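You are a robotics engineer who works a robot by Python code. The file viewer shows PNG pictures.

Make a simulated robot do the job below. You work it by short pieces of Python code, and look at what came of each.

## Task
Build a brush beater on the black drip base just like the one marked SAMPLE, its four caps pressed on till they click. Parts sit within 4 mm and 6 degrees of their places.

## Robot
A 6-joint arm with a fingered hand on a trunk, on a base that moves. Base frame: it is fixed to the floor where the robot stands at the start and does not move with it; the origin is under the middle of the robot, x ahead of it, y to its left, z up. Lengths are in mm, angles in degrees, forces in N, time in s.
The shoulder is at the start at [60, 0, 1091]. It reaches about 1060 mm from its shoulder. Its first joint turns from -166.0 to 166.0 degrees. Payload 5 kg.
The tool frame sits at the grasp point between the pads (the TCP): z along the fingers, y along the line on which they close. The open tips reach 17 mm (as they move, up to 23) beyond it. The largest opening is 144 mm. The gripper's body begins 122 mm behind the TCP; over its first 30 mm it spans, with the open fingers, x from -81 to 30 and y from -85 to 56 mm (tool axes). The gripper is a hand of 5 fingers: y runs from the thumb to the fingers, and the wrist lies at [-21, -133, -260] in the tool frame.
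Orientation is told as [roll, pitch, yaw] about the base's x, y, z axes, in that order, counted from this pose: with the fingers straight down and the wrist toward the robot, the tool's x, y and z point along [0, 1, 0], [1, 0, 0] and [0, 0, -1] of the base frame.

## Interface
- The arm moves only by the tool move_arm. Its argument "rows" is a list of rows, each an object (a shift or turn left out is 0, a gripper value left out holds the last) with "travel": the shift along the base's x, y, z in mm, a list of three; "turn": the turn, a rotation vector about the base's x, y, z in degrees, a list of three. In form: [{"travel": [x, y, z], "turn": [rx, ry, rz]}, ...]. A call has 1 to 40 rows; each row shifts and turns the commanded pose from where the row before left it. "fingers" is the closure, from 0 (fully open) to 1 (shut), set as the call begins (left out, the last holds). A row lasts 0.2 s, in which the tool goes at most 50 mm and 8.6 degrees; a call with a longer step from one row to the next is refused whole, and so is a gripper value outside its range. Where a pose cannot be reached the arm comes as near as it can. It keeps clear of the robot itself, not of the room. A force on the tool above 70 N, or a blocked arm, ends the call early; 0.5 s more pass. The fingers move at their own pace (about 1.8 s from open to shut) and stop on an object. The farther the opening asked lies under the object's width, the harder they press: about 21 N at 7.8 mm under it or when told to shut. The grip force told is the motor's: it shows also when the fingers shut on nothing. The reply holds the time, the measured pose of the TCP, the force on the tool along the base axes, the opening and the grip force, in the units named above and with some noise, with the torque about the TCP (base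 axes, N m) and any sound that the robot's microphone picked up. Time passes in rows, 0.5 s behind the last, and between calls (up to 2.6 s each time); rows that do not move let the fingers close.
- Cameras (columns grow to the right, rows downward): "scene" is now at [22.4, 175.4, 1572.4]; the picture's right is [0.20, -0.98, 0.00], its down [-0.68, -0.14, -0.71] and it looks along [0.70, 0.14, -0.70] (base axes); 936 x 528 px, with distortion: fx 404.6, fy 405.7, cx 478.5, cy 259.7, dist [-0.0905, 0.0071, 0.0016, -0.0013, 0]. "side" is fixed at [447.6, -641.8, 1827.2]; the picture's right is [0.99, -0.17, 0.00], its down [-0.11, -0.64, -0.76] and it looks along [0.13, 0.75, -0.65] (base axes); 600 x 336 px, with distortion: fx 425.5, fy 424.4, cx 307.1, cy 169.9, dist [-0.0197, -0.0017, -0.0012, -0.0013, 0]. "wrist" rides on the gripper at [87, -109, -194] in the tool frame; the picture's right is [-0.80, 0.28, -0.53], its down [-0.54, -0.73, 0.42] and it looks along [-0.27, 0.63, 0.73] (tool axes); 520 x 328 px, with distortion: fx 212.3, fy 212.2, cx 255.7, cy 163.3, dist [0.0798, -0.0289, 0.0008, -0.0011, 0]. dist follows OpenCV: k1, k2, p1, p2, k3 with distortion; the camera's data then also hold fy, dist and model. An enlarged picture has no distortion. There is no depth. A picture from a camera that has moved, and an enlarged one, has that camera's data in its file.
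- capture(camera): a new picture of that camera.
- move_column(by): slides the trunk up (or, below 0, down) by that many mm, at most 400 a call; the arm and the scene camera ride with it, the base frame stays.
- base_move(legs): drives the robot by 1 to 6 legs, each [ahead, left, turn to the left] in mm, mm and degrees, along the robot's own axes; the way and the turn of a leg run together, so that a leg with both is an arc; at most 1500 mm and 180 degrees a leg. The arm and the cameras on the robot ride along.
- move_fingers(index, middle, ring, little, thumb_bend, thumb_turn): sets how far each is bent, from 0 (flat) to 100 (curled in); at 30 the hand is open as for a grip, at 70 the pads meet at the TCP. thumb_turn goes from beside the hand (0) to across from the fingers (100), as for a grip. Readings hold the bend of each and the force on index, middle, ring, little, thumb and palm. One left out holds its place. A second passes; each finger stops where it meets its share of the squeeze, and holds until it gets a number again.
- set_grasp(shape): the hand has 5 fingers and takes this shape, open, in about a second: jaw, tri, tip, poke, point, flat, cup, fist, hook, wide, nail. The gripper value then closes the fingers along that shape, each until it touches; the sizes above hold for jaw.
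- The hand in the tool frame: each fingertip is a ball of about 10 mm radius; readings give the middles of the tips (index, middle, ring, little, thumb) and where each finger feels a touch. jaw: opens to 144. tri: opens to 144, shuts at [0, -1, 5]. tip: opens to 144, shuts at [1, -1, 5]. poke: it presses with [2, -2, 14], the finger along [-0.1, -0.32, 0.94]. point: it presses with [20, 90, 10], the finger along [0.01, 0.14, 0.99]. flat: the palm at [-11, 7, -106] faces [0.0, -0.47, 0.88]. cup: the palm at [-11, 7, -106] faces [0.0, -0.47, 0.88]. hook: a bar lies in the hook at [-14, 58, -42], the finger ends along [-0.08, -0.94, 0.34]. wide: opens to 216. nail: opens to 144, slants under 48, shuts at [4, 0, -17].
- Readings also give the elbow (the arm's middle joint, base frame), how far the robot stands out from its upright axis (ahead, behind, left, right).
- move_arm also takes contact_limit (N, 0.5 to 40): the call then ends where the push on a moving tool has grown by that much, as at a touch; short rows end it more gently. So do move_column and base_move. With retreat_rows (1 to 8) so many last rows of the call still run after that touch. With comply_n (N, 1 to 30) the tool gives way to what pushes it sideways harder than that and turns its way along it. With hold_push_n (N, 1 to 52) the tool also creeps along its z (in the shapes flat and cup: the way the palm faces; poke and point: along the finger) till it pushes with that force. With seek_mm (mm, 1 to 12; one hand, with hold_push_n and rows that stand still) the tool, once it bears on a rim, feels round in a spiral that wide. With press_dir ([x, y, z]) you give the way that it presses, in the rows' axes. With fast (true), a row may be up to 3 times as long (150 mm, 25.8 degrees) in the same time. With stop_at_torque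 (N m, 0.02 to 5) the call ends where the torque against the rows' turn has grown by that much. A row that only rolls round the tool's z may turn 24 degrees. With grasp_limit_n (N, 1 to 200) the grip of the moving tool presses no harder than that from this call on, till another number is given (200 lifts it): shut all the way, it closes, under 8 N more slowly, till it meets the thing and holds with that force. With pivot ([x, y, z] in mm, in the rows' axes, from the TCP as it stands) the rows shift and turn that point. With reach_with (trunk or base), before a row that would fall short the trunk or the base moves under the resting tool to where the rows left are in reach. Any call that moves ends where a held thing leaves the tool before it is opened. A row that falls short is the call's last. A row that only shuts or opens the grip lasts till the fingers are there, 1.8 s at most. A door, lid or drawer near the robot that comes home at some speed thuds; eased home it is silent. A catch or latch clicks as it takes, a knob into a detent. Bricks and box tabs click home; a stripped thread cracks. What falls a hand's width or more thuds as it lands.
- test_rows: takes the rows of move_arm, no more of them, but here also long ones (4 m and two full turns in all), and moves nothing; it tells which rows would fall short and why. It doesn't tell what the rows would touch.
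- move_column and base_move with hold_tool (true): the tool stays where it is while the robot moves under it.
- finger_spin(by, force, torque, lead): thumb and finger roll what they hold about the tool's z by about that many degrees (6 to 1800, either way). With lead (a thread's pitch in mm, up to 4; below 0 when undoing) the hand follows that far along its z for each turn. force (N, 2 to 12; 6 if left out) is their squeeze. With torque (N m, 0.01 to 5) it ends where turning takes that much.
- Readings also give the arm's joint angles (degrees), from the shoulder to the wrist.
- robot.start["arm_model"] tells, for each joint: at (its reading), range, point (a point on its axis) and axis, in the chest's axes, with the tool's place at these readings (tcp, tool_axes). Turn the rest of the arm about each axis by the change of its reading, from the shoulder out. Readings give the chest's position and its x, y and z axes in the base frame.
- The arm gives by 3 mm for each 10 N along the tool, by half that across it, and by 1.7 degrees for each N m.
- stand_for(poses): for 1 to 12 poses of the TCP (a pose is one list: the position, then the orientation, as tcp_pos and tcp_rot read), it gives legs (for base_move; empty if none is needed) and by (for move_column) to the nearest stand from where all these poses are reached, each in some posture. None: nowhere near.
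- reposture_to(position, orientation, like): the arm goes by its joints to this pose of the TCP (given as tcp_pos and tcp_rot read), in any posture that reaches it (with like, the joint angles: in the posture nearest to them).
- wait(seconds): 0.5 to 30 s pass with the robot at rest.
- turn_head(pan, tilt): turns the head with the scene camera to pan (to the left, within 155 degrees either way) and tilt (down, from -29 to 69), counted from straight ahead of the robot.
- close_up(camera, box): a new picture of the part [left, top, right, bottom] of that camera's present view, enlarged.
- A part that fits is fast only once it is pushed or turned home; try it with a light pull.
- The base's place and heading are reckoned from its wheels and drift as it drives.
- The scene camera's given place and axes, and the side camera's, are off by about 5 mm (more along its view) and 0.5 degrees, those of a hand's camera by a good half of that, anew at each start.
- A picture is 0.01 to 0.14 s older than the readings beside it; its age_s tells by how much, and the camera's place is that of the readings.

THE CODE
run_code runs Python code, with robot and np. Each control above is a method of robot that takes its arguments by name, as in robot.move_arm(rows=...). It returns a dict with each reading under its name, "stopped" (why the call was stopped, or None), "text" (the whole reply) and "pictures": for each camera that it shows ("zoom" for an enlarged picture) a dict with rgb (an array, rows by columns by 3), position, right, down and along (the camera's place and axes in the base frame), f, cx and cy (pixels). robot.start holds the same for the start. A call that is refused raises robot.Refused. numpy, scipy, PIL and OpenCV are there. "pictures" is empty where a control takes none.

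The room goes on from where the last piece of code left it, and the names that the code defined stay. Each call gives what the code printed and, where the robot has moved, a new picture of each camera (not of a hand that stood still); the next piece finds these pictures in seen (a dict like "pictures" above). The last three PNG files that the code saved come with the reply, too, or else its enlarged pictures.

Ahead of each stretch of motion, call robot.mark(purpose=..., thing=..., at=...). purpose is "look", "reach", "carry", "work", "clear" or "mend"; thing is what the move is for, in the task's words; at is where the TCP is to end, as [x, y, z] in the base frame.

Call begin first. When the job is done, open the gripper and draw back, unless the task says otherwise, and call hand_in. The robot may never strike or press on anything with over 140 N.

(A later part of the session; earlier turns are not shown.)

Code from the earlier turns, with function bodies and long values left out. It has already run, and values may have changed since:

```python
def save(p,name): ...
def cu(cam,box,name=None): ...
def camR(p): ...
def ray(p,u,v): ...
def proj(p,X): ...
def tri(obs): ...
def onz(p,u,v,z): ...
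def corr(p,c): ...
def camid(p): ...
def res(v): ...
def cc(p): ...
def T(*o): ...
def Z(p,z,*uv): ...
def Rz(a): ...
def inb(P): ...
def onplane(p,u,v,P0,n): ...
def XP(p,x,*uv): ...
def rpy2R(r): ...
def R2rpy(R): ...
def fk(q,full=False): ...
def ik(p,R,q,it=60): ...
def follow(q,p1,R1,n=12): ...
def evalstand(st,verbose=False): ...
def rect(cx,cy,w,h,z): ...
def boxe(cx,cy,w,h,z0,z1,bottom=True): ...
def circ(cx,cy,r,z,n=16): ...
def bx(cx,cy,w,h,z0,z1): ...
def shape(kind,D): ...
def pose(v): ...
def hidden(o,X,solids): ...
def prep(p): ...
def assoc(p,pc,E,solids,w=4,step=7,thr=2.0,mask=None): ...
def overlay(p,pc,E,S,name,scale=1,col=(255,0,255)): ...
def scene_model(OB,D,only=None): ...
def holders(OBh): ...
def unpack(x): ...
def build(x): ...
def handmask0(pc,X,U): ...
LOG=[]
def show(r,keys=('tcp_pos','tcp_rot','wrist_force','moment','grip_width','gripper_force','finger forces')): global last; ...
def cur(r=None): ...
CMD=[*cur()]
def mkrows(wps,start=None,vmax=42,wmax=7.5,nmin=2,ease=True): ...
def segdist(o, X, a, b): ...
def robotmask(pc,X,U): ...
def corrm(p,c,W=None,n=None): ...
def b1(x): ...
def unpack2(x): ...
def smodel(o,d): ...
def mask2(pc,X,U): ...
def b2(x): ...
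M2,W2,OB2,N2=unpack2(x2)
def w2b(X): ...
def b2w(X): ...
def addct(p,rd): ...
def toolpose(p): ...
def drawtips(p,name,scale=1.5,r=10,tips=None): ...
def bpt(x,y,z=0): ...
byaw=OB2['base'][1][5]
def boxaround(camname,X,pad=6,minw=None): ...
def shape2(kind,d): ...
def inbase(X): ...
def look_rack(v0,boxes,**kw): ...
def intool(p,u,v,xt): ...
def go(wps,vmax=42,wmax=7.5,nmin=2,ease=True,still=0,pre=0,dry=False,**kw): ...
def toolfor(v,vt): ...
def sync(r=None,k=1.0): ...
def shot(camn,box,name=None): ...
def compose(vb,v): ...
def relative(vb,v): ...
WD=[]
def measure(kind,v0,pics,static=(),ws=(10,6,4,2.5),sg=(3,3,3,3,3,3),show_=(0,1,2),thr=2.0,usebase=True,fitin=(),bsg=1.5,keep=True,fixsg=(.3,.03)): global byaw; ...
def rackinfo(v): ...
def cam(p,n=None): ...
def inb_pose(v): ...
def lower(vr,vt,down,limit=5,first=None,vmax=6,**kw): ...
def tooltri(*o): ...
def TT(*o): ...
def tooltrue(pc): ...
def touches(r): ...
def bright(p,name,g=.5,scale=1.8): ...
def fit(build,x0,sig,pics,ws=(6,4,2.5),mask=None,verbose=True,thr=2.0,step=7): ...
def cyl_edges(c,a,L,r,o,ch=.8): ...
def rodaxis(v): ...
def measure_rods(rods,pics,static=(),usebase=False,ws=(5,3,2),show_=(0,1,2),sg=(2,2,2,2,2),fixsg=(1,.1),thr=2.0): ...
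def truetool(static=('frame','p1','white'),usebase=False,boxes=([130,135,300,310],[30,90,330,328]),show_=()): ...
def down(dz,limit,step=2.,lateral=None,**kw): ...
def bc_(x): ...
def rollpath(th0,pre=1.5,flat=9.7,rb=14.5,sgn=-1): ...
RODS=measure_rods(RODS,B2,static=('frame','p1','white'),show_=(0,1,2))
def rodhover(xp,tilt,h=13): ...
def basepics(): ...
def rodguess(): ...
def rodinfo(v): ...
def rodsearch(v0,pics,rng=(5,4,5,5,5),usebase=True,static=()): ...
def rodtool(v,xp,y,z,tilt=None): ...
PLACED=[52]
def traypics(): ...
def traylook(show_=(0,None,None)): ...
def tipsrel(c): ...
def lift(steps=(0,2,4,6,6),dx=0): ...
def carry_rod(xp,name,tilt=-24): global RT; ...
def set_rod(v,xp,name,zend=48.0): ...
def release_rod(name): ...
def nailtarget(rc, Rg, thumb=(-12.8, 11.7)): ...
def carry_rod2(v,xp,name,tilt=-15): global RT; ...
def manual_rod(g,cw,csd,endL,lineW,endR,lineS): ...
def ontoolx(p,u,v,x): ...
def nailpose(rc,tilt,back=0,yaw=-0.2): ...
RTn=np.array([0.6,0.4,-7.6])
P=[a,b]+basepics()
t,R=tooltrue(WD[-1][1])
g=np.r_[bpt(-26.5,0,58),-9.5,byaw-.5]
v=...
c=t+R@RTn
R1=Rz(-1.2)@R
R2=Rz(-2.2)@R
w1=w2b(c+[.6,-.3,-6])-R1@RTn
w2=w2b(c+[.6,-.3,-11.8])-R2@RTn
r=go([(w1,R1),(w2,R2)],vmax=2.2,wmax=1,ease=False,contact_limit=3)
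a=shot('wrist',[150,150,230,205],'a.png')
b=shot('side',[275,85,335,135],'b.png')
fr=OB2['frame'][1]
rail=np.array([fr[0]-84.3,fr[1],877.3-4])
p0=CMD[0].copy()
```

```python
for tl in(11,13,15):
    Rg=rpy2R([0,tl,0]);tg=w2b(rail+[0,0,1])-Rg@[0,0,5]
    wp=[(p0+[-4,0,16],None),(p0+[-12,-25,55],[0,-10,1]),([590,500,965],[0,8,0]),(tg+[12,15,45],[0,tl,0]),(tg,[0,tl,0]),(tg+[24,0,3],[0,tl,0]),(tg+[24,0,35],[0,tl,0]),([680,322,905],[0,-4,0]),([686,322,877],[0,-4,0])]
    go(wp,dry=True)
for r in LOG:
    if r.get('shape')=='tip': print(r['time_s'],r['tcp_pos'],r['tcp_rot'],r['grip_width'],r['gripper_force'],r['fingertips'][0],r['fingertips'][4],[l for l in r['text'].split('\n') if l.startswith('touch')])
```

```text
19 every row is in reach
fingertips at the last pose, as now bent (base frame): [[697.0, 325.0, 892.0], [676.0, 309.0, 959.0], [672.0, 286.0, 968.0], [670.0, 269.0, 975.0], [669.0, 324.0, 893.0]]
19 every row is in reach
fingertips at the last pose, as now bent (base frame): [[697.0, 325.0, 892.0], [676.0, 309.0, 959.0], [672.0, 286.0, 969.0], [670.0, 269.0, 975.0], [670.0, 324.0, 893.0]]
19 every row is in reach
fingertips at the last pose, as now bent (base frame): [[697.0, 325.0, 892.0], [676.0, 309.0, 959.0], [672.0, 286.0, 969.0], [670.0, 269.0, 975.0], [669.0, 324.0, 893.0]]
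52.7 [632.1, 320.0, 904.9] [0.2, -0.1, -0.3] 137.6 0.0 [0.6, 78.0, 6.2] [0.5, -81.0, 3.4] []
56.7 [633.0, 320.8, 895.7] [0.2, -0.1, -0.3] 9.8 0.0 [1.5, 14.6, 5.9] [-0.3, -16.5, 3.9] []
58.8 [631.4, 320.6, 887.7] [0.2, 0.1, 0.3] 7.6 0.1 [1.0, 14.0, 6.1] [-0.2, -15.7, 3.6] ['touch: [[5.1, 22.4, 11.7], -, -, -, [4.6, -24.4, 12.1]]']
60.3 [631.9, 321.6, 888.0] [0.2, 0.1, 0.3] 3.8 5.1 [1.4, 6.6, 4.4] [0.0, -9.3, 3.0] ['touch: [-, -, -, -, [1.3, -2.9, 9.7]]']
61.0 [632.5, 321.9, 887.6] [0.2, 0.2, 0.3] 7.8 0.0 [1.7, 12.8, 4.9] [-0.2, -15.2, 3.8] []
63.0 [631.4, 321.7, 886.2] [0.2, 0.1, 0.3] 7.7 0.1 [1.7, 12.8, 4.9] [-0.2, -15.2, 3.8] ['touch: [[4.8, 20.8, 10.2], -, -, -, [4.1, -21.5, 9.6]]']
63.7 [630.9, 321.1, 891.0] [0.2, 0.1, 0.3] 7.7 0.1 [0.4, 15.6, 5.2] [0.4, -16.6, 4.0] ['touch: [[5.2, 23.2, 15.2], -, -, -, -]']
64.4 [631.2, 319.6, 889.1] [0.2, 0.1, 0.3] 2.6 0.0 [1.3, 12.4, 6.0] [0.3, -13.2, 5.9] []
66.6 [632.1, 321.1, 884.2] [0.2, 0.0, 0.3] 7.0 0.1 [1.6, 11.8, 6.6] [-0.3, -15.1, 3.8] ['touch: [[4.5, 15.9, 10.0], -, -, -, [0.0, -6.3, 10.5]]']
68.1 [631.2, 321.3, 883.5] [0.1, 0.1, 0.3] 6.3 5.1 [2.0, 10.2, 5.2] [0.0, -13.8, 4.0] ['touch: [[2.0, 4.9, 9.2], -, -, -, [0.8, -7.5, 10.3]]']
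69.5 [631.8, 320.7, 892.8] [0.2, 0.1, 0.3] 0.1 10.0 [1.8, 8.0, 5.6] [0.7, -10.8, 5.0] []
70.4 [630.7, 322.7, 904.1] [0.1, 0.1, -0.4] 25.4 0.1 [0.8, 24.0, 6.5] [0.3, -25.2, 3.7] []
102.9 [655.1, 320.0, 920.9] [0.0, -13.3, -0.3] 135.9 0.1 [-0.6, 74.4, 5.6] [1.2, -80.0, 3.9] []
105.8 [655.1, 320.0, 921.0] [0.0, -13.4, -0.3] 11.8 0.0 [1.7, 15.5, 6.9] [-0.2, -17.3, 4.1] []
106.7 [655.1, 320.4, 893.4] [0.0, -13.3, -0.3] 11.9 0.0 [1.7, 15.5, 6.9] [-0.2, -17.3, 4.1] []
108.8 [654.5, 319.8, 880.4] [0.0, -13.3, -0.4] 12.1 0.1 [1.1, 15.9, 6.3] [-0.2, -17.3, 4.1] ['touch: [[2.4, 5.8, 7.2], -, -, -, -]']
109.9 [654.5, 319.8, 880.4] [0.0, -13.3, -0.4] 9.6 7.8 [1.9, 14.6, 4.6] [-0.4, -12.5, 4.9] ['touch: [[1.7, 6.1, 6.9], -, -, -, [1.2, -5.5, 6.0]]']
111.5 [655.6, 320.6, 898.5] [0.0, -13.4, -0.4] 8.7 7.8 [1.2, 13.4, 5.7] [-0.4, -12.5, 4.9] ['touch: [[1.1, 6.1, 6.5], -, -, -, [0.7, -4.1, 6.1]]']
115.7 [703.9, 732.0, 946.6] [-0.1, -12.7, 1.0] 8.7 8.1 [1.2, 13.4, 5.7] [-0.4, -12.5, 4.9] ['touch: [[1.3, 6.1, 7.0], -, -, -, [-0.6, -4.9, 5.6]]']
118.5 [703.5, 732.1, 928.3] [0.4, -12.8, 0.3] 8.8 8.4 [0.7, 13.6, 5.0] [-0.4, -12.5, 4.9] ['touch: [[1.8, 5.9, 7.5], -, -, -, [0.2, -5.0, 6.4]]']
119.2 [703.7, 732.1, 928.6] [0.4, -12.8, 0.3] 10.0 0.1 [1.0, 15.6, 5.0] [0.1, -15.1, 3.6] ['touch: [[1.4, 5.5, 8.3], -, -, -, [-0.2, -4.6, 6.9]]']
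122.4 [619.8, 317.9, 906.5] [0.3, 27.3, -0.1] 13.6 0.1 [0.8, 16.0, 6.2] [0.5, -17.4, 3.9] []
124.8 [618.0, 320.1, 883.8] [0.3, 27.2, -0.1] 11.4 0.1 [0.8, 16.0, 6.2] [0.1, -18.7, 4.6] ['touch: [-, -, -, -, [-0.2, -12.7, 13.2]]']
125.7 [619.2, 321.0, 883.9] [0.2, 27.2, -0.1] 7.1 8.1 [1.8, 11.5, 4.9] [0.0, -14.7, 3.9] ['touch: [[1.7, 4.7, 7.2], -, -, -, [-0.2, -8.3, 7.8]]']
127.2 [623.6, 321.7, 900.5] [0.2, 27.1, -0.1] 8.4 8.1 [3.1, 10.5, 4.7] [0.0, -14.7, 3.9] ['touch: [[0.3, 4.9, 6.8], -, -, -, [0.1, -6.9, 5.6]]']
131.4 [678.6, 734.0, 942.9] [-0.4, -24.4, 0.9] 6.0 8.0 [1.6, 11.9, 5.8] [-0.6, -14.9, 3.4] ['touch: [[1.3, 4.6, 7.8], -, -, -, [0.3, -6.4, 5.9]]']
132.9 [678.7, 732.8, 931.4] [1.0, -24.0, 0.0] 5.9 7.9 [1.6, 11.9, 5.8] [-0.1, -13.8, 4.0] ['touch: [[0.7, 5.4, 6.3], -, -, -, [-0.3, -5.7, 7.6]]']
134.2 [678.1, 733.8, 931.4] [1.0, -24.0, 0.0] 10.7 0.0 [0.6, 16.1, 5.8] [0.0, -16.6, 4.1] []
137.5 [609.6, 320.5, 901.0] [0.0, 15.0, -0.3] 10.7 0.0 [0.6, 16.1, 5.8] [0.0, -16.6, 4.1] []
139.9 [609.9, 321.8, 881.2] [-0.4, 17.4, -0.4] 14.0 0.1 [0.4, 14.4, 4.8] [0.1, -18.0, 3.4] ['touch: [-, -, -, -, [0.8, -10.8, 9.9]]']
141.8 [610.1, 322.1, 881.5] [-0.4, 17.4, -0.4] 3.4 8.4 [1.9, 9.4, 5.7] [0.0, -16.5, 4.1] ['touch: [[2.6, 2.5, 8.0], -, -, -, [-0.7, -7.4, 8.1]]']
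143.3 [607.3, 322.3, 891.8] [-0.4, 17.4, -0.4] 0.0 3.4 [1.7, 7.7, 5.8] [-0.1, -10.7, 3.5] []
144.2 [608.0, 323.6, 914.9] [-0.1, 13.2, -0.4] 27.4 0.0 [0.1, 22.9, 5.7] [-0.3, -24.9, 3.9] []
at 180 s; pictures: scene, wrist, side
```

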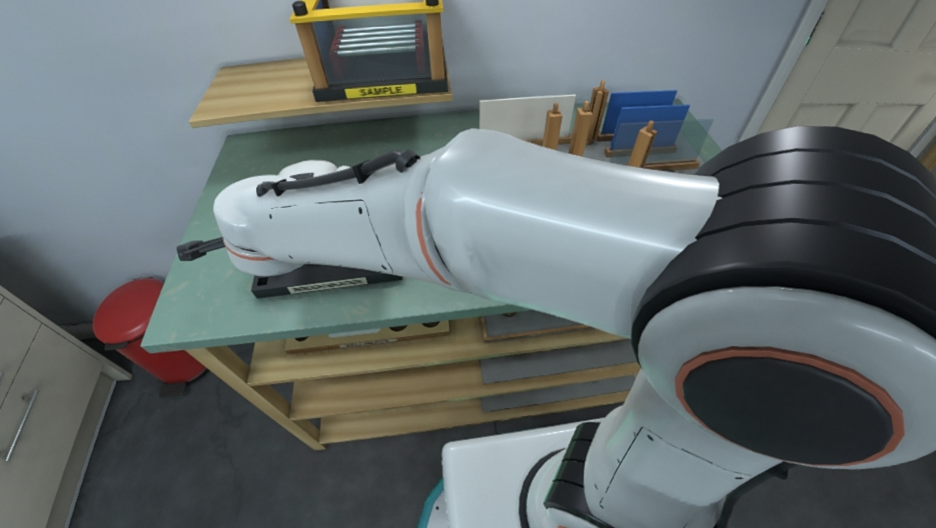

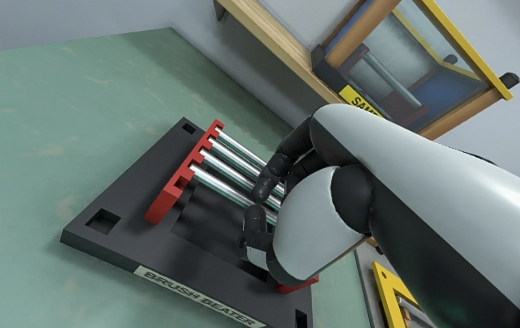

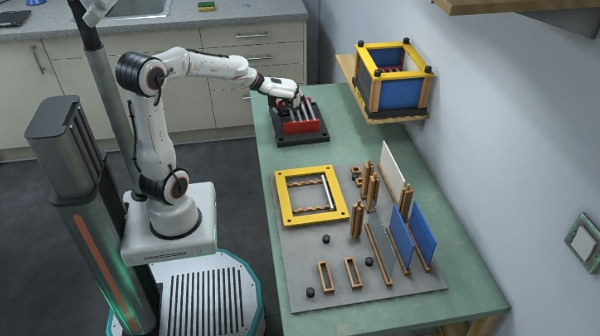

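```python
robot.mark(purpose='clear',thing='fourth rod',at=(CMD[0]+[-12,0,45]).tolist())
r=show(robot.move_arm(rows=[dict(travel=[0,0,0])],fingers=0.91));print(r['fingertips'])
PLACED.append(-26);LEFT=[4]
Rg=rpy2R([0,12,0]);tg=w2b(rail+[0,0,1])-Rg@[0,0,5];p0=CMD[0].copy()
robot.mark(purpose='reach',thing='yellow frame',at=(tg+[10,0,50]).tolist())
wp=[(p0+[-4,0,16],None),(p0+[-12,-25,55],[0,-10,1]),([595,500,965],[0,8,0]),(tg+[12,0,50],Rg)]
r=go(wp,vmax=40)
r=show(robot.set_grasp(shape='tip'));print(r['fingertips'])
t,R=traylook(show_=(0,None,None))
p=shot('side',[265,80,345,148],'c.png')
```

```text
t 181.3 stop: None tcp_pos=[629.5, 729.7, 913.0] tcp_rot=[0.0, -14.5, 2.8] wrist_force=[-1.0, 0.3, -0.4] moment=[0.03, -0.03, 0.03] grip_width=13.9 gripper_force=0.1 finger forces=[0.1, 0.1, 0.0, 0.0, 0.0, 0.0]
   >> ['mean force: [0.06, -0.06, -0.13]', "joints allow a turn about the tool's z of: [180.0, -30.0]"]
[[4.2, 17.7, -15.7], [-12.8, -3.8, -72.3], [-35.0, -10.0, -80.5], [-52.5, -10.9, -90.3], [2.5, -18.0, -17.8]]
t 185.3 stop: None tcp_pos=[555.0, 321.9, 926.6] tcp_rot=[0.0, 11.8, 0.3] wrist_force=[-0.2, -0.1, 0.9] moment=[0.01, -0.02, 0.01] grip_width=14.1 gripper_force=0.0 finger forces=[0.0, 0.0, 0.1, 0.1, 0.0, 0.0]
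   >> ["joints allow a turn about the tool's z of: [180.0, -100.0]"]
   cmd [557.17 322.09 929.28] [ 0. 12.  0.] err [-1.39  0.05 -1.62] [ 0.02 -0.21  0.36] rows 14
t 186.2 stop: None tcp_pos=[555.1, 321.8, 926.7] tcp_rot=[0.1, 11.7, 0.3] wrist_force=[-0.2, 0.4, 0.4] moment=[0.01, -0.03, -0.02] grip_width=135.4 gripper_force=0.2 finger forces=[0.0, 0.0, 0.0, 0.0, 0.1, 0.1]
[[0.1, 77.2, 4.7], [-12.2, -5.8, -67.0], [-35.4, -9.8, -77.1], [-50.8, -11.7, -88.4], [1.2, -79.4, 4.2]]
n [130, 528, 464, 169] med [0.09, 0.06, 0.08, 0.15]
[[680.65 322.66 871.46  -0.11  -0.24]] 
sd [0.13 0.21 0.17 0.19 0.15] {'scene': array([-0.34, -0.12,  0.1 , -0.02,  0.02, -0.  ]), 'side': array([ 0.03,  0.26, -0.44, -0.  , -0.01,  0.04]), 'wrist': array([-0.44, -0.83, -0.85, -0.06,  0.03, -0.04])}
at 188 s; pictures: scene, wrist, side, a.png, c.png
```

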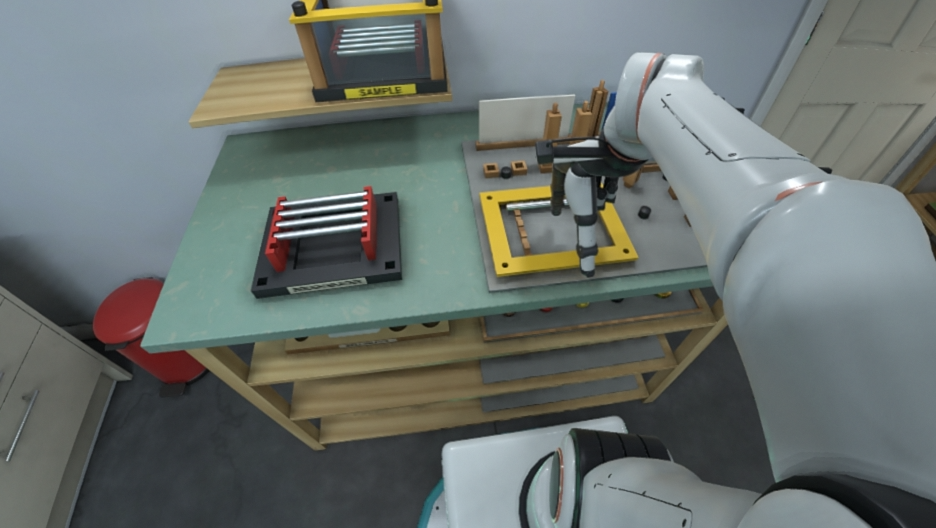

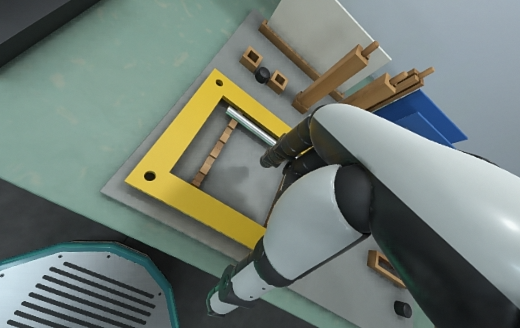

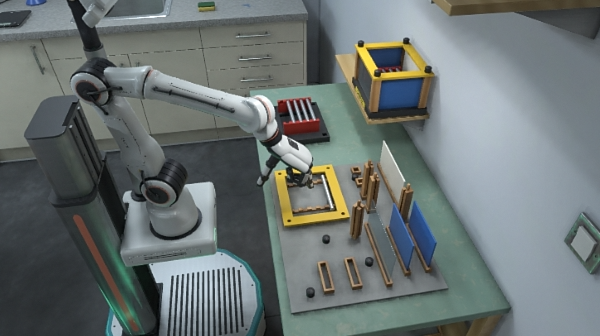

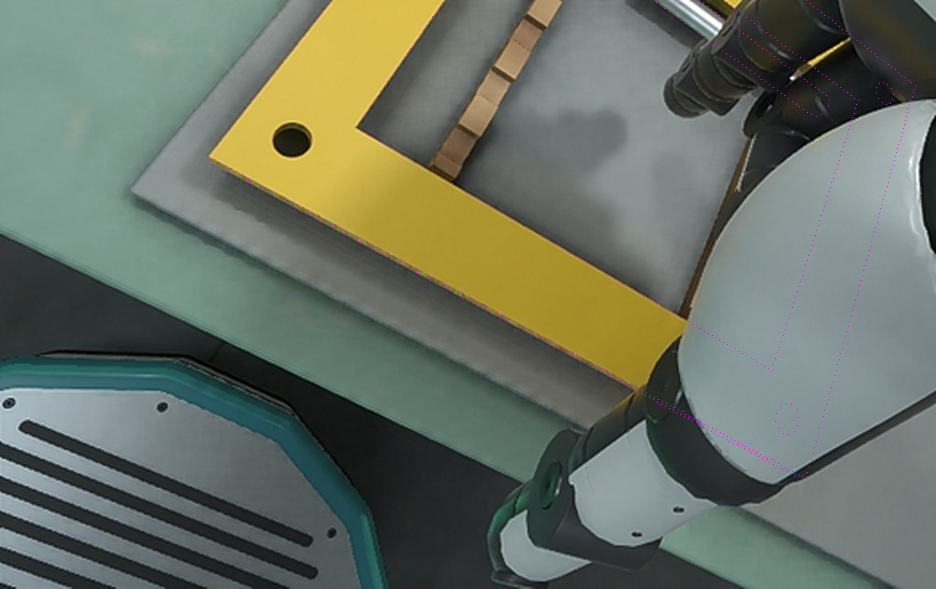

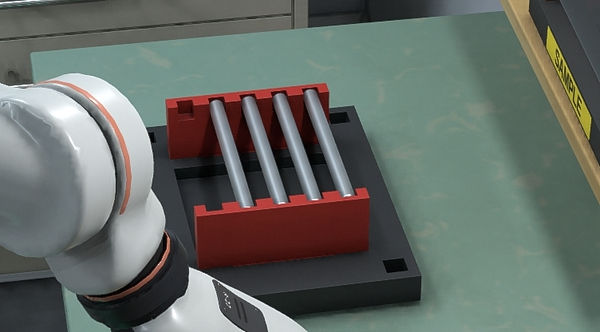

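```python
robot.mark(purpose='reach',thing='yellow frame',at=tg.tolist())
r=go([(tg+[2,0,20],Rg)],vmax=6,fingers=0.70,grasp_limit_n=14);print(r['fingertips'])
t,R=traylook(show_=(None,None,None));tp=np.array(r['fingertips'])[[0,4]];print(t+tp@R.T)
```

```text
t 190.2 stop: None tcp_pos=[546.9, 321.0, 900.9] tcp_rot=[0.0, 11.8, -0.3] wrist_force=[-0.4, -0.2, 0.9] moment=[0.03, 0.03, 0.0] grip_width=46.3 gripper_force=3.7 finger forces=[0.0, 0.0, 0.0, 0.0, 0.1, 0.0]
   >> ["joints allow a turn about the tool's z of: [230.0, -100.0]"]
   cmd [547.17 322.09 899.28] [ 0. 12.  0.] err [-0.01 -1.5   1.19] [-0.01 -0.15 -0.25] rows 7
[[0.9, 31.0, 6.2], [-12.2, -5.8, -67.0], [-34.8, -10.0, -78.9], [-50.8, -11.7, -88.4], [-1.1, -35.1, 3.3]]
n [103, 446, 429, 135] med [0.08, 0.06, 0.08, 0.1]
[[680.64 322.6  871.45  -0.15  -0.25]] 
sd [0.12 0.2  0.19 0.18 0.13] {'scene': array([-0.35, -0.01,  0.05, -0.02,  0.02,  0.  ]), 'side': array([ 0.03,  0.17, -0.46,  0.  , -0.01,  0.04]), 'wrist': array([-0.26, -0.21,  0.39, -0.02, -0.05,  0.03])}
[[571.39 322.75 887.99]
 [507.29 320.96 904.4 ]]
at 190 s; pictures: scene, wrist, side, 582_zoom.png, 583_zoom.png, 584_zoom.png
```

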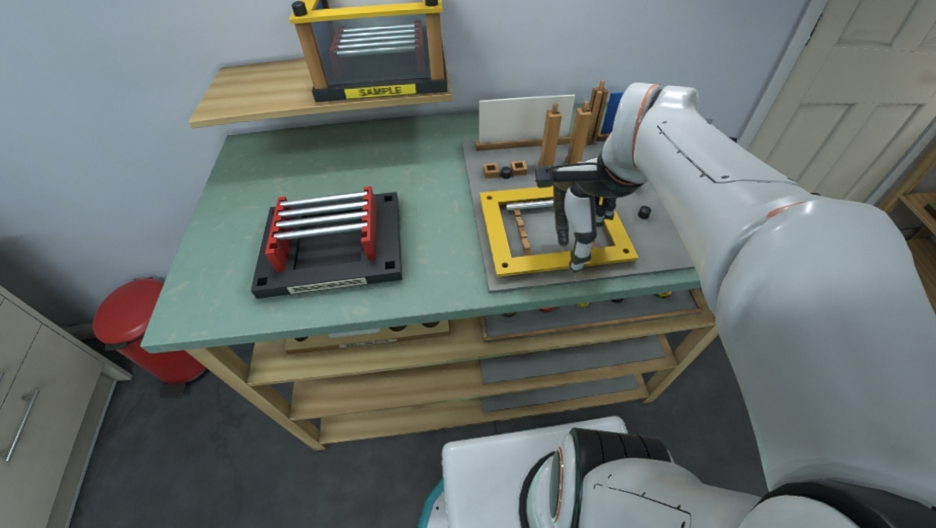

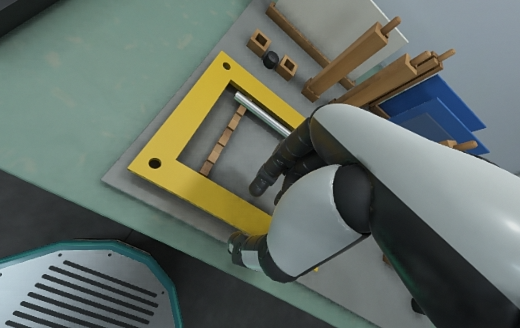

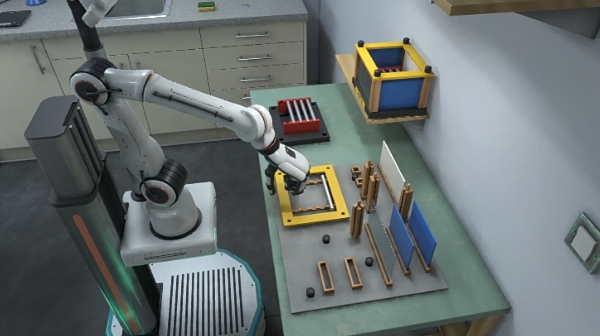

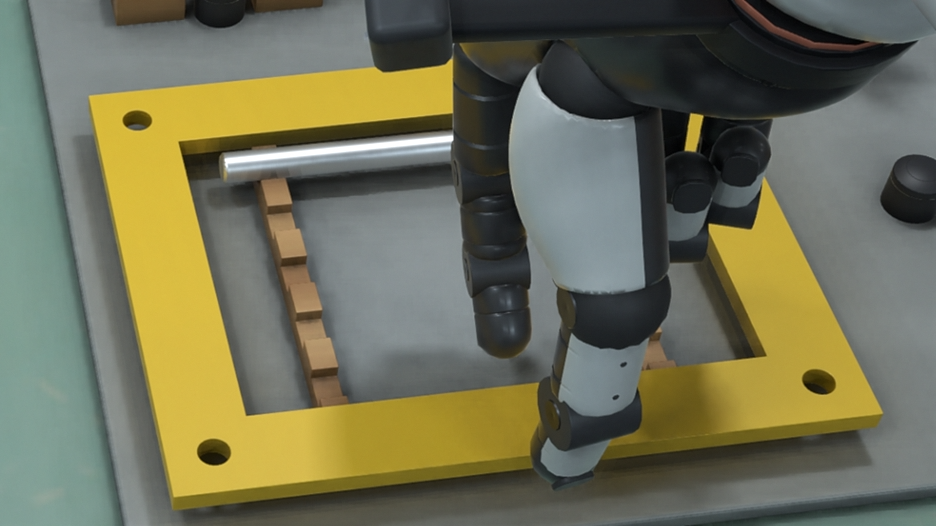

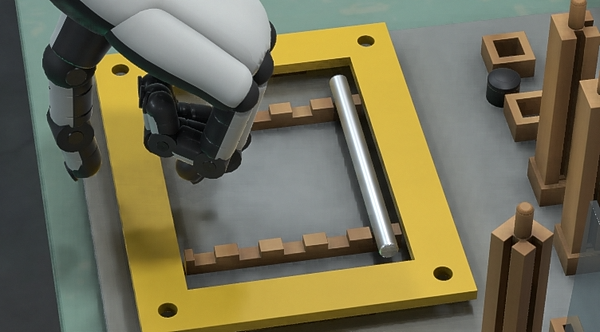

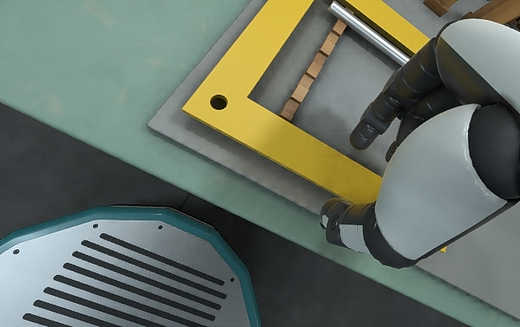

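```python
Rg=rpy2R([0,8.5,0]);tc=np.array([[.8,24.5,6.0],[-.3,-26.5,3.6]])@Rg.T
tg=w2b(np.r_[rail[0]-tc[:,0].mean(),rail[1]-.2,869.6-tc[0,2]]);print(tg,tc+b2w(tg))
robot.mark(purpose='reach',thing='yellow frame',at=tg.tolist())
r=go([(tg+[0,0,8],rpy2R([0,9.5,0])),(tg,Rg)],vmax=5,wmax=2,contact_limit=4);print(r['fingertips'])
if not r['stopped']:
    r=show(robot.move_arm(rows=[dict(travel=[0,0,0])],fingers=1));print(r['fingertips'])
a=shot('wrist',[130,135,300,310],'a.png');b=shot('side',[265,160,345,225],'b.png')
```

```text
[545.83 321.89 879.25] [[564.08 323.18 869.6 ]
 [514.   322.08 879.51]]
t 192.4 stop: stopped in row 7: the force on the tool changed by as much as was asked; the commanded pose now lies on the row's line, as far along as the tool got tcp_pos=[546.4, 320.0, 880.3] tcp_rot=[0.0, 8.8, -0.2] wrist_force=[0.7, 0.1, 2.8] moment=[0.01, -0.1, -0.04] grip_width=43.5 gripper_force=0.1 finger forces=[2.5, 0.0, 0.0, 0.0, 0.1, 0.0]
   >> ['touch: [[4.4, 33.7, 18.3], -, -, -, -]', "joints allow a turn about the tool's z of: [230.0, -110.0]", "stopped in row 7: the force on the tool changed by as much as was asked; the commanded pose now lies on the row's line, as far along as the tool got"]
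   now [546.18 320.62 880.49] [-0.03  8.75 -0.25]
[[0.6, 30.9, 5.4], [-12.0, -5.1, -66.9], [-34.8, -10.0, -78.9], [-52.9, -11.9, -88.3], [-0.1, -32.2, 3.5]]
at 192 s; pictures: scene, wrist, side, a.png, b.png
```

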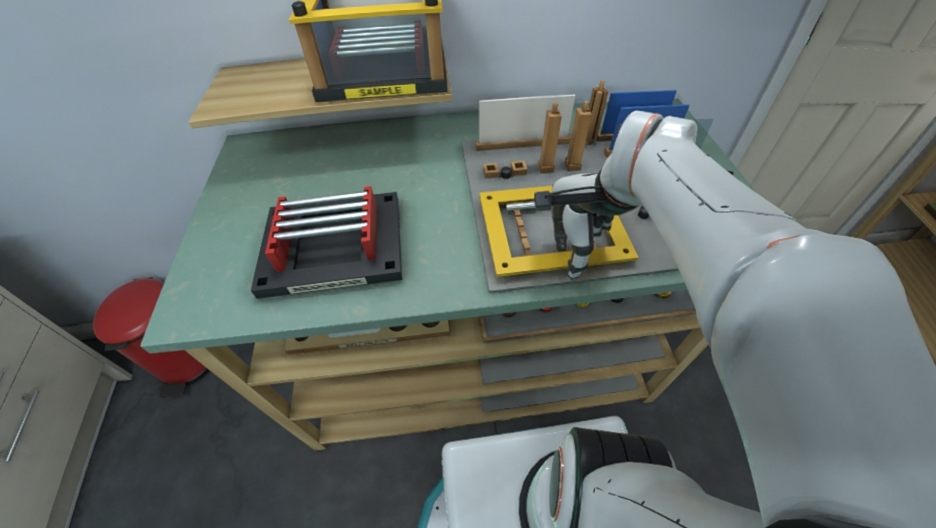

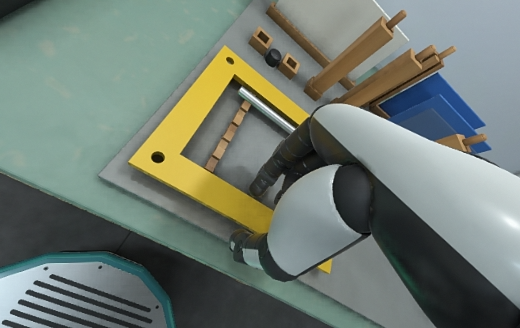

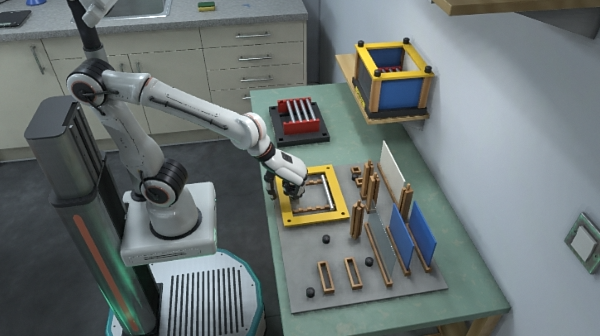

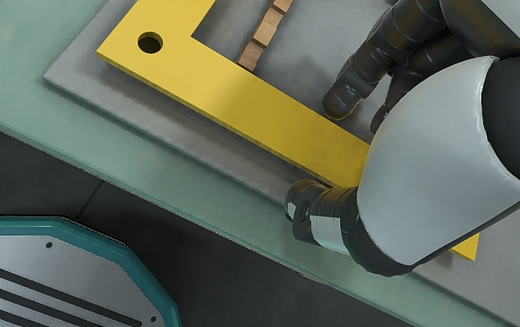

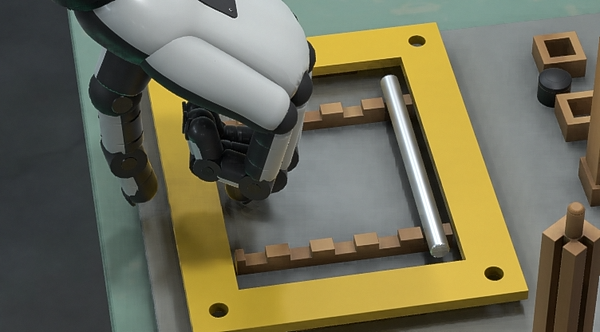

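```python
r=show(robot.move_arm(rows=[dict(travel=[0,0,.6]),dict(travel=[0,0,0]),dict(travel=[0,0,0]),dict(travel=[0,0,0])],fingers=1));CMD[0][2]+=.6;print(r['fingertips'])
a=shot('wrist',[130,135,300,310],'a.png');b=shot('side',[265,160,345,225],'b.png')
```

```text
t 194.3 stop: None tcp_pos=[544.8, 321.5, 881.0] tcp_rot=[0.0, 8.8, -0.2] wrist_force=[0.9, 0.5, 0.2] moment=[-0.02, -0.01, -0.01] grip_width=26.5 gripper_force=14.0 finger forces=[14.0, 0.1, 0.0, 0.0, 12.6, 0.1]
   >> ['mean force: [1.39, 0.43, 0.1]', 'touch: [[1.2, 15.2, 6.5], -, -, -, [0.2, -16.7, 4.7]]', "joints allow a turn about the tool's z of: [230.0, -110.0]"]
[[1.8, 21.8, 5.0], [-12.0, -5.0, -79.3], [-35.2, -8.4, -88.5], [-51.6, -9.8, -96.2], [0.2, -25.3, 3.6]]
at 194 s; pictures: scene, wrist, side, a.png, b.png
```

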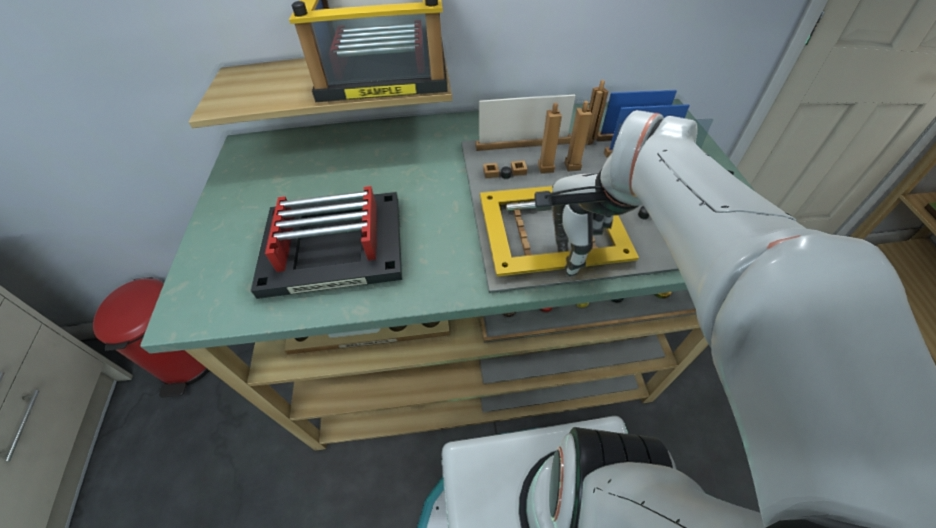

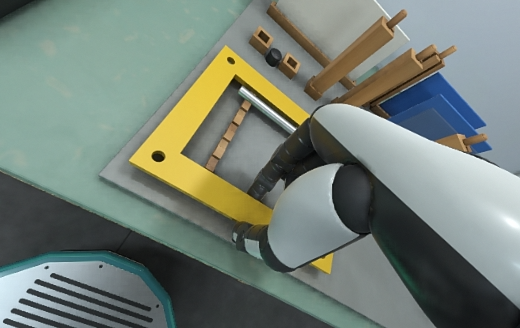

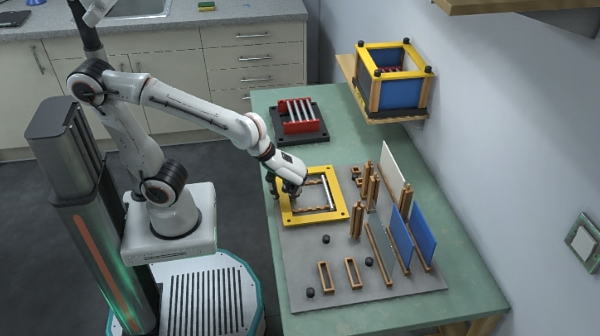

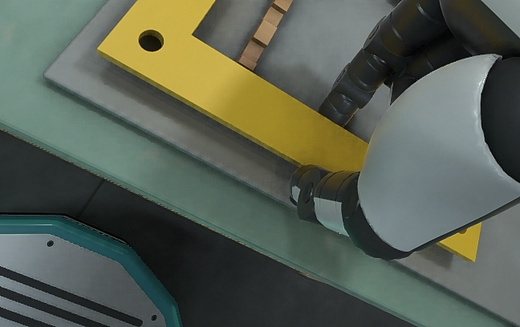

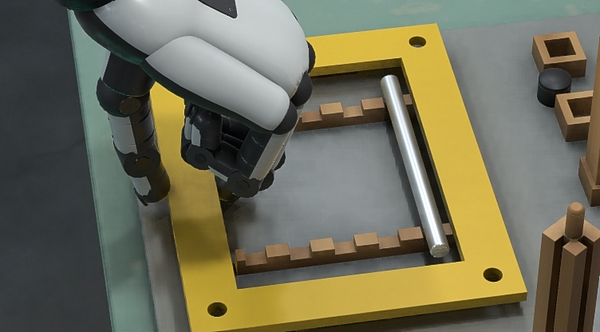

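```python
p0=CMD[0].copy()
robot.mark(purpose='work',thing='yellow frame',at=(p0+[26,0,5]).tolist())
r=go([(p0+[0,0,4],None),(p0+[8,0,5.5],None),(p0+[26,0,5.5],None)],vmax=4.5,ease=False,still=2,contact_limit=8);print(r['fingertips'])
P=traypics();g=np.array(OB2['frame'][1],float)+[26,0,3,0,1,0]
vf=measure('frame',g,P,static=('p1','p2','white','p4'),usebase=False,sg=(3,3,3,2,2,2),show_=(0,None,2),fixsg=(1,.1),ws=(14,10,6,4,2.5))
```

```text
t 196.4 stop: None tcp_pos=[571.1, 320.7, 886.9] tcp_rot=[0.3, 8.8, 0.0] wrist_force=[-0.8, -0.2, -1.5] moment=[0.0, 0.08, 0.03] grip_width=26.4 gripper_force=14.1 finger forces=[12.7, 0.0, 0.1, 0.1, 12.8, 0.1]
   >> ['mean force: [0.01, -0.11, -1.04]', 'touch: [[0.6, 15.0, 5.4], -, -, -, [0.5, -16.0, 4.7]]', "joints allow a turn about the tool's z of: [230.0, -110.0]"]
   cmd [572.18 320.62 886.59] [-0.03  8.75 -0.25] err [-1.19  0.62 -0.31] [0.36 0.03 0.22] rows 9
[[1.8, 21.8, 5.0], [-12.2, -4.4, -83.7], [-35.5, -6.9, -91.3], [-52.1, -7.5, -100.3], [-0.7, -23.6, 4.5]]
n [100, 356, 469, 123] med [0.08, 0.07, 0.07, 0.07]
pose [648.94 323.68 878.39   0.07   3.6    1.03] sd [0.15 0.37 0.43 0.06 0.07 0.05] base moved [ 0. -0. -0.]
{'scene': array([-0.05,  0.08, -0.15, -0.02,  0.03, -0.01]), 'side': array([ 0.29,  0.03, -0.2 , -0.01, -0.02,  0.07]), 'wrist': array([ 0.74, -0.91,  0.75, -0.04, -0.  , -0.08])}
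at 196 s; pictures: scene, wrist, side, a.png, c.png
```

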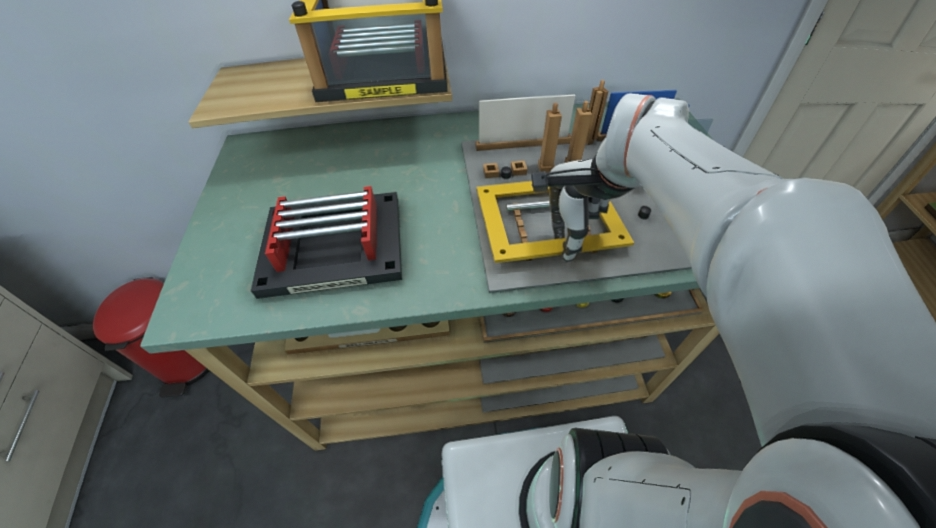

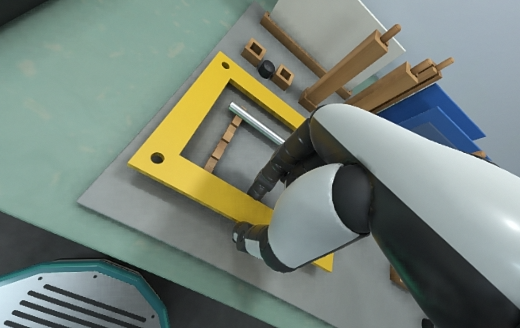

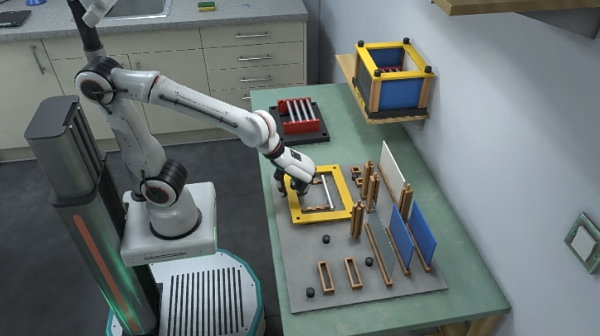

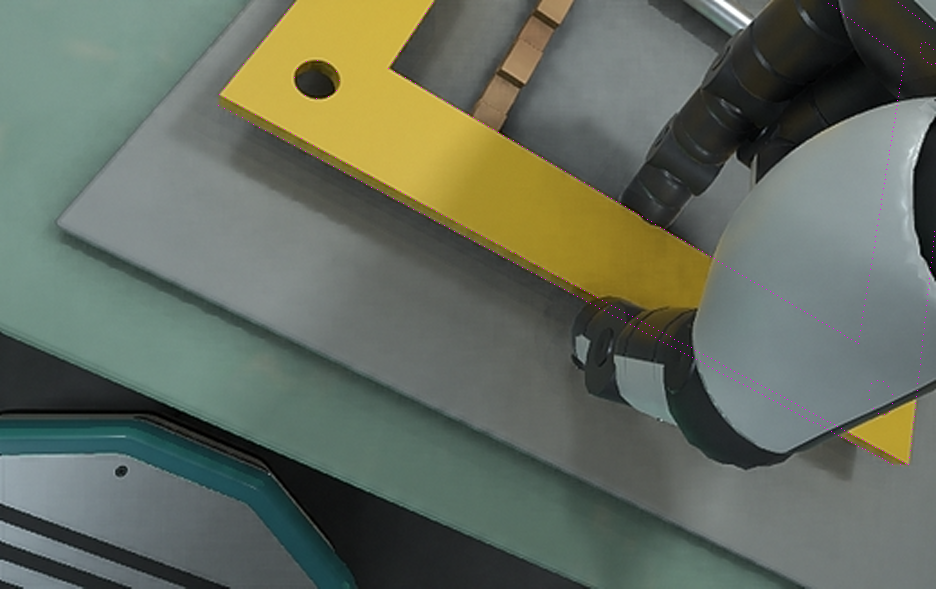

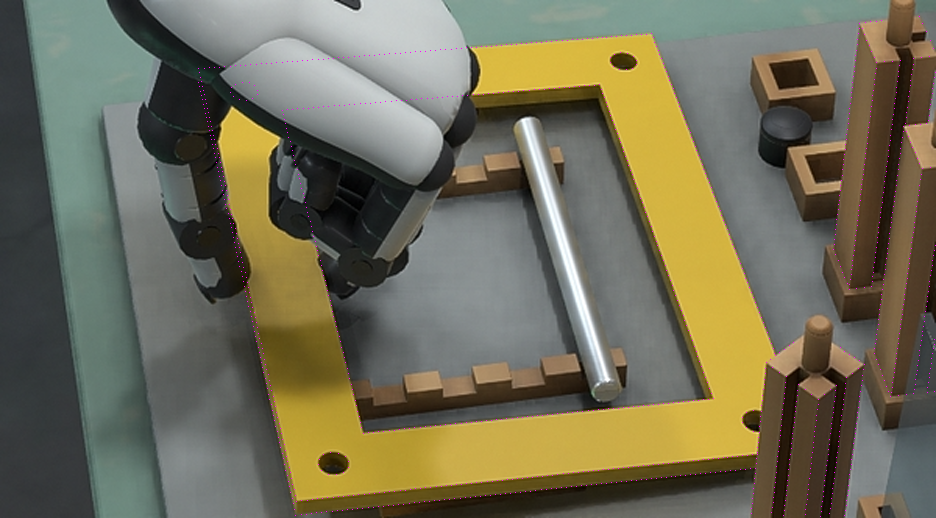

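```python
robot.mark(purpose='work',thing='yellow frame',at=(CMD[0]-[0,0,5]).tolist())
r=down(5.0,2.5,step=1.7)
robot.mark(purpose='clear',thing='yellow frame',at=(CMD[0]+[0,0,30]).tolist())
r=show(robot.move_arm(rows=[dict(travel=[0,0,0])],fingers=0.72));print(r['fingertips'])
p0=CMD[0].copy();Rg=rpy2R([0,-3,-.2]);RP=np.array([0.8,0.0,6.0])
tg=w2b(RODS[4][:3])-Rg@RP
robot.mark(purpose='reach',thing='fifth rod',at=tg.tolist())
r=go([(p0+[2,0,16],None),(p0+[20,0,34],[0,7,-.2]),(tg+[-20,0,38],[0,-1,-.2]),(tg+[0,0,24],Rg)],vmax=22);print(r['fingertips'])
P=traypics()
vf=measure('frame',np.r_[vf[:2],877.6,0,.5,vf[5]],P,static=('p1','p2','white','p4'),usebase=False,sg=(3,3,1,1,1,2),show_=(0,None,2),fixsg=(1,.1));OB2['frame']=('frame',list(vf))
```

```text
t 197.4 stop: None tcp_pos=[571.8, 322.0, 882.4] tcp_rot=[0.3, 8.6, 0.0] wrist_force=[0.1, -0.1, -1.0] moment=[-0.02, -0.05, 0.04] grip_width=26.1 gripper_force=13.9 finger forces=[13.1, 0.0, 0.1, 0.0, 13.3, 0.0]
   >> ['touch: [[0.0, 15.3, 6.6], -, -, -, [0.0, -16.8, 3.2]]', "joints allow a turn about the tool's z of: [230.0, -110.0]"]
   now [571.82 320.81 881.5 ] err [0.28 1.01 0.58]
t 198.9 stop: None tcp_pos=[572.8, 321.3, 880.5] tcp_rot=[0.3, 8.6, 0.0] wrist_force=[0.2, 0.3, 0.8] moment=[0.0, -0.02, 0.02] grip_width=41.9 gripper_force=0.1 finger forces=[0.0, 0.0, 0.0, 0.0, 0.1, 0.1]
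   >> ['mean force: [-0.08, -0.1, 0.16]', "joints allow a turn about the tool's z of: [230.0, -110.0]"]
[[0.2, 31.7, 6.3], [-12.3, -5.1, -70.4], [-34.1, -8.9, -79.6], [-52.2, -10.5, -90.1], [-0.4, -32.1, 4.1]]
t 201.2 stop: None tcp_pos=[685.8, 320.9, 900.8] tcp_rot=[0.0, -2.6, -0.3] wrist_force=[0.2, 0.0, -0.1] moment=[0.05, 0.01, -0.03] grip_width=41.9 gripper_force=0.1 finger forces=[0.0, 0.0, 0.0, 0.1, 0.0, 0.1]
   >> ["joints allow a turn about the tool's z of: [0.0, 0.0]"]
   cmd [685.42 321.33 901.53] [ 0.  -3.  -0.2] err [ 0.37 -0.39 -0.57] [ 0.03  0.38 -0.06] rows 9
[[0.2, 31.7, 6.3], [-11.9, -4.7, -66.6], [-35.8, -10.2, -78.8], [-52.5, -11.3, -87.4], [-0.4, -32.1, 4.1]]
n [144, 537, 494, 175] med [0.08, 0.06, 0.1, 0.1]
pose [648.52 323.07 877.44   0.03   0.64   0.72] sd [0.16 0.41 0.39 0.06 0.06 0.05] base moved [-0.  0. -0.]
{'scene': array([-0.51,  0.02,  0.12, -0.02,  0.02, -0.  ]), 'side': array([ 0.42,  0.16, -0.24, -0.01,  0.  ,  0.05]), 'wrist': array([-0.66, -0.36, -0.19, -0.05,  0.03, -0.03])}
at 201 s; pictures: scene, wrist, side, a.png, c.png
```

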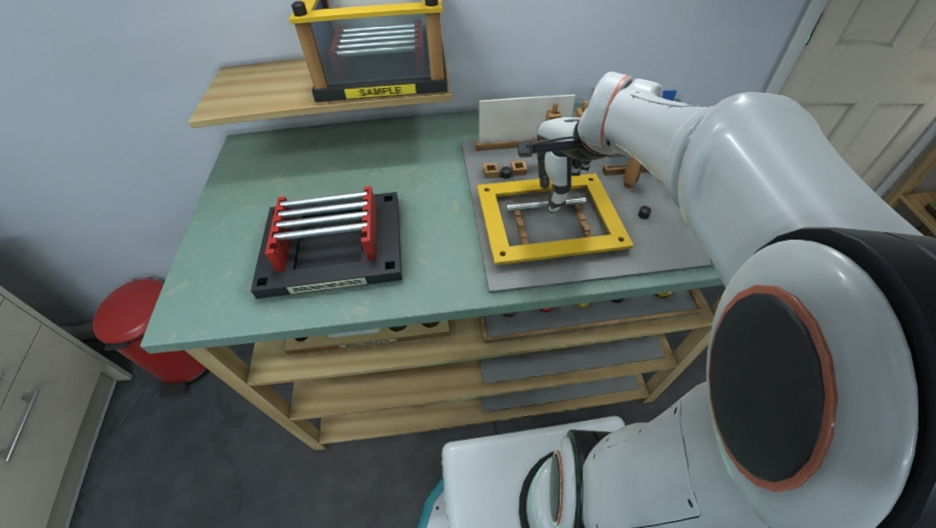

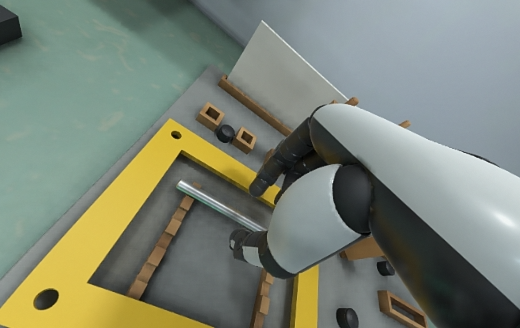

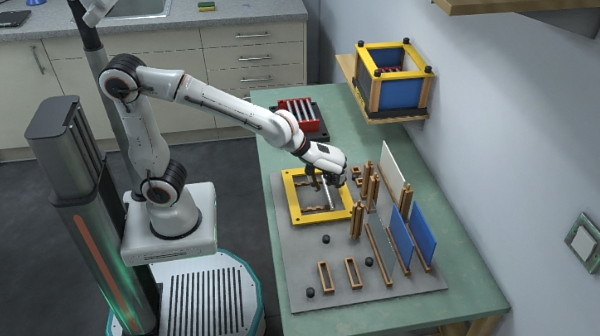

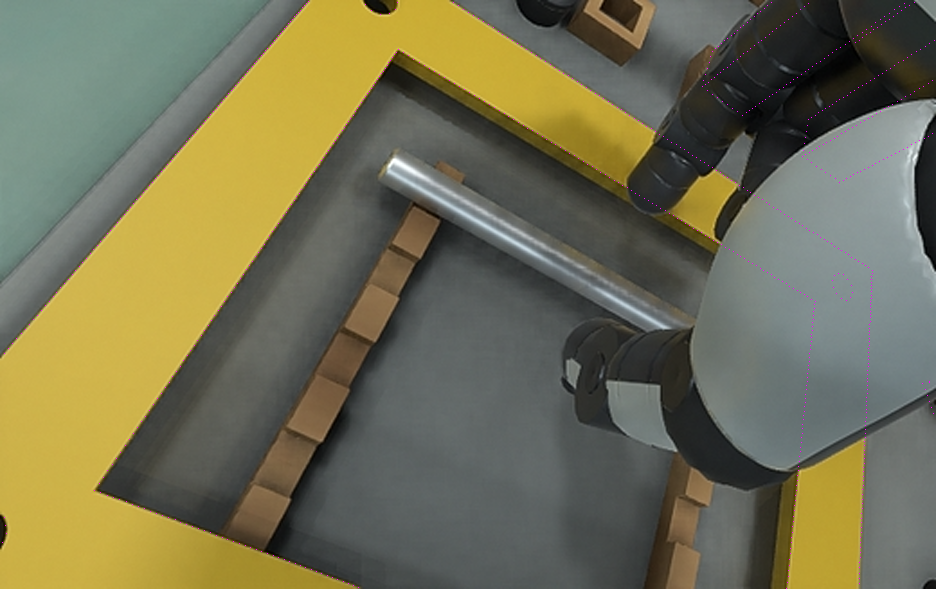

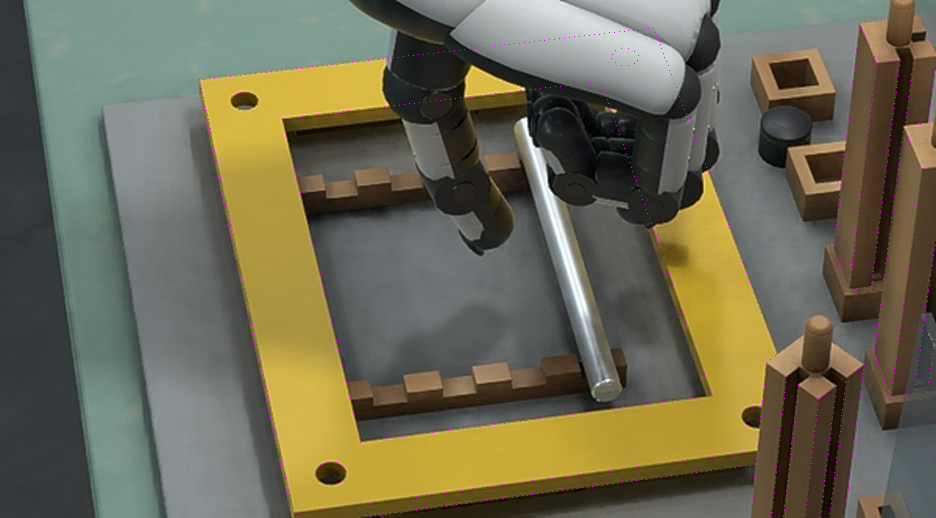

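```python
print(last['joint angles'])
t,R=traylook(show_=(None,None,None))
tg=w2b(np.r_[RODS[4][:2],871.3])-Rg@np.array([0.8,0,6.0]);print(tg,CMD[0])
robot.mark(purpose='reach',thing='fifth rod',at=tg.tolist())
r=go([(tg+[0,0,16],Rg),(tg+[0,0,8],Rg),(tg,Rg)],vmax=4,wmax=2,contact_limit=4,fingers=0.87,grasp_limit_n=9);print(r['fingertips'],r['joint angles'])
tipsrel(np.r_[RODS[4][:2],871.3])
```

```text
[13.0, -10.2, 0.0, 125.7, 10.2, 30.8, -33.7]
n [185, 616, 433, 208] med [0.08, 0.07, 0.1, 0.1]
[[680.65 322.61 871.31  -0.14  -0.25]] 
sd [0.12 0.18 0.16 0.17 0.14] {'scene': array([-0.54,  0.02,  0.13, -0.02,  0.02, -0.  ]), 'side': array([ 0.07,  0.2 , -0.26, -0.01, -0.  ,  0.04]), 'wrist': array([-0.85, -0.27, -0.33, -0.07, -0.02, -0.03])}
[685.43 321.34 877.38] [684.97 321.93 900.95]
t 203.3 stop: None tcp_pos=[685.9, 321.9, 877.3] tcp_rot=[-0.1, -3.3, -0.2] wrist_force=[-0.5, 0.3, 0.0] moment=[0.01, 0.0, 0.03] grip_width=21.3 gripper_force=0.0 finger forces=[0.0, 0.0, 0.0, 0.1, 0.0, 0.1]
   >> ["joints allow a turn about the tool's z of: [0.0, 0.0]"]
   cmd [685.43 321.34 877.38] [ 0.  -3.  -0.2] err [ 0.51  0.33 -0.21] [-0.08 -0.27 -0.01] rows 8
[[1.0, 19.1, 6.3], [-11.9, -4.7, -66.6], [-35.1, -10.3, -77.9], [-52.5, -11.3, -87.4], [-0.3, -20.8, 3.5]] [12.9, -8.8, 0.0, 128.3, 14.9, 25.8, -36.1]
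n [191] med [0.04]
[] 
sd  {'wrist': array([-0.7 , -0.33, -0.25, -0.06, -0.09,  0.01])}
tips rel [array([19.28,  1.23,  0.5 ]), array([-20.72,   0.08,   0.98])]
at 203 s; pictures: scene, wrist, side, 619_zoom.png, 620_zoom.png, 625_zoom.png
```

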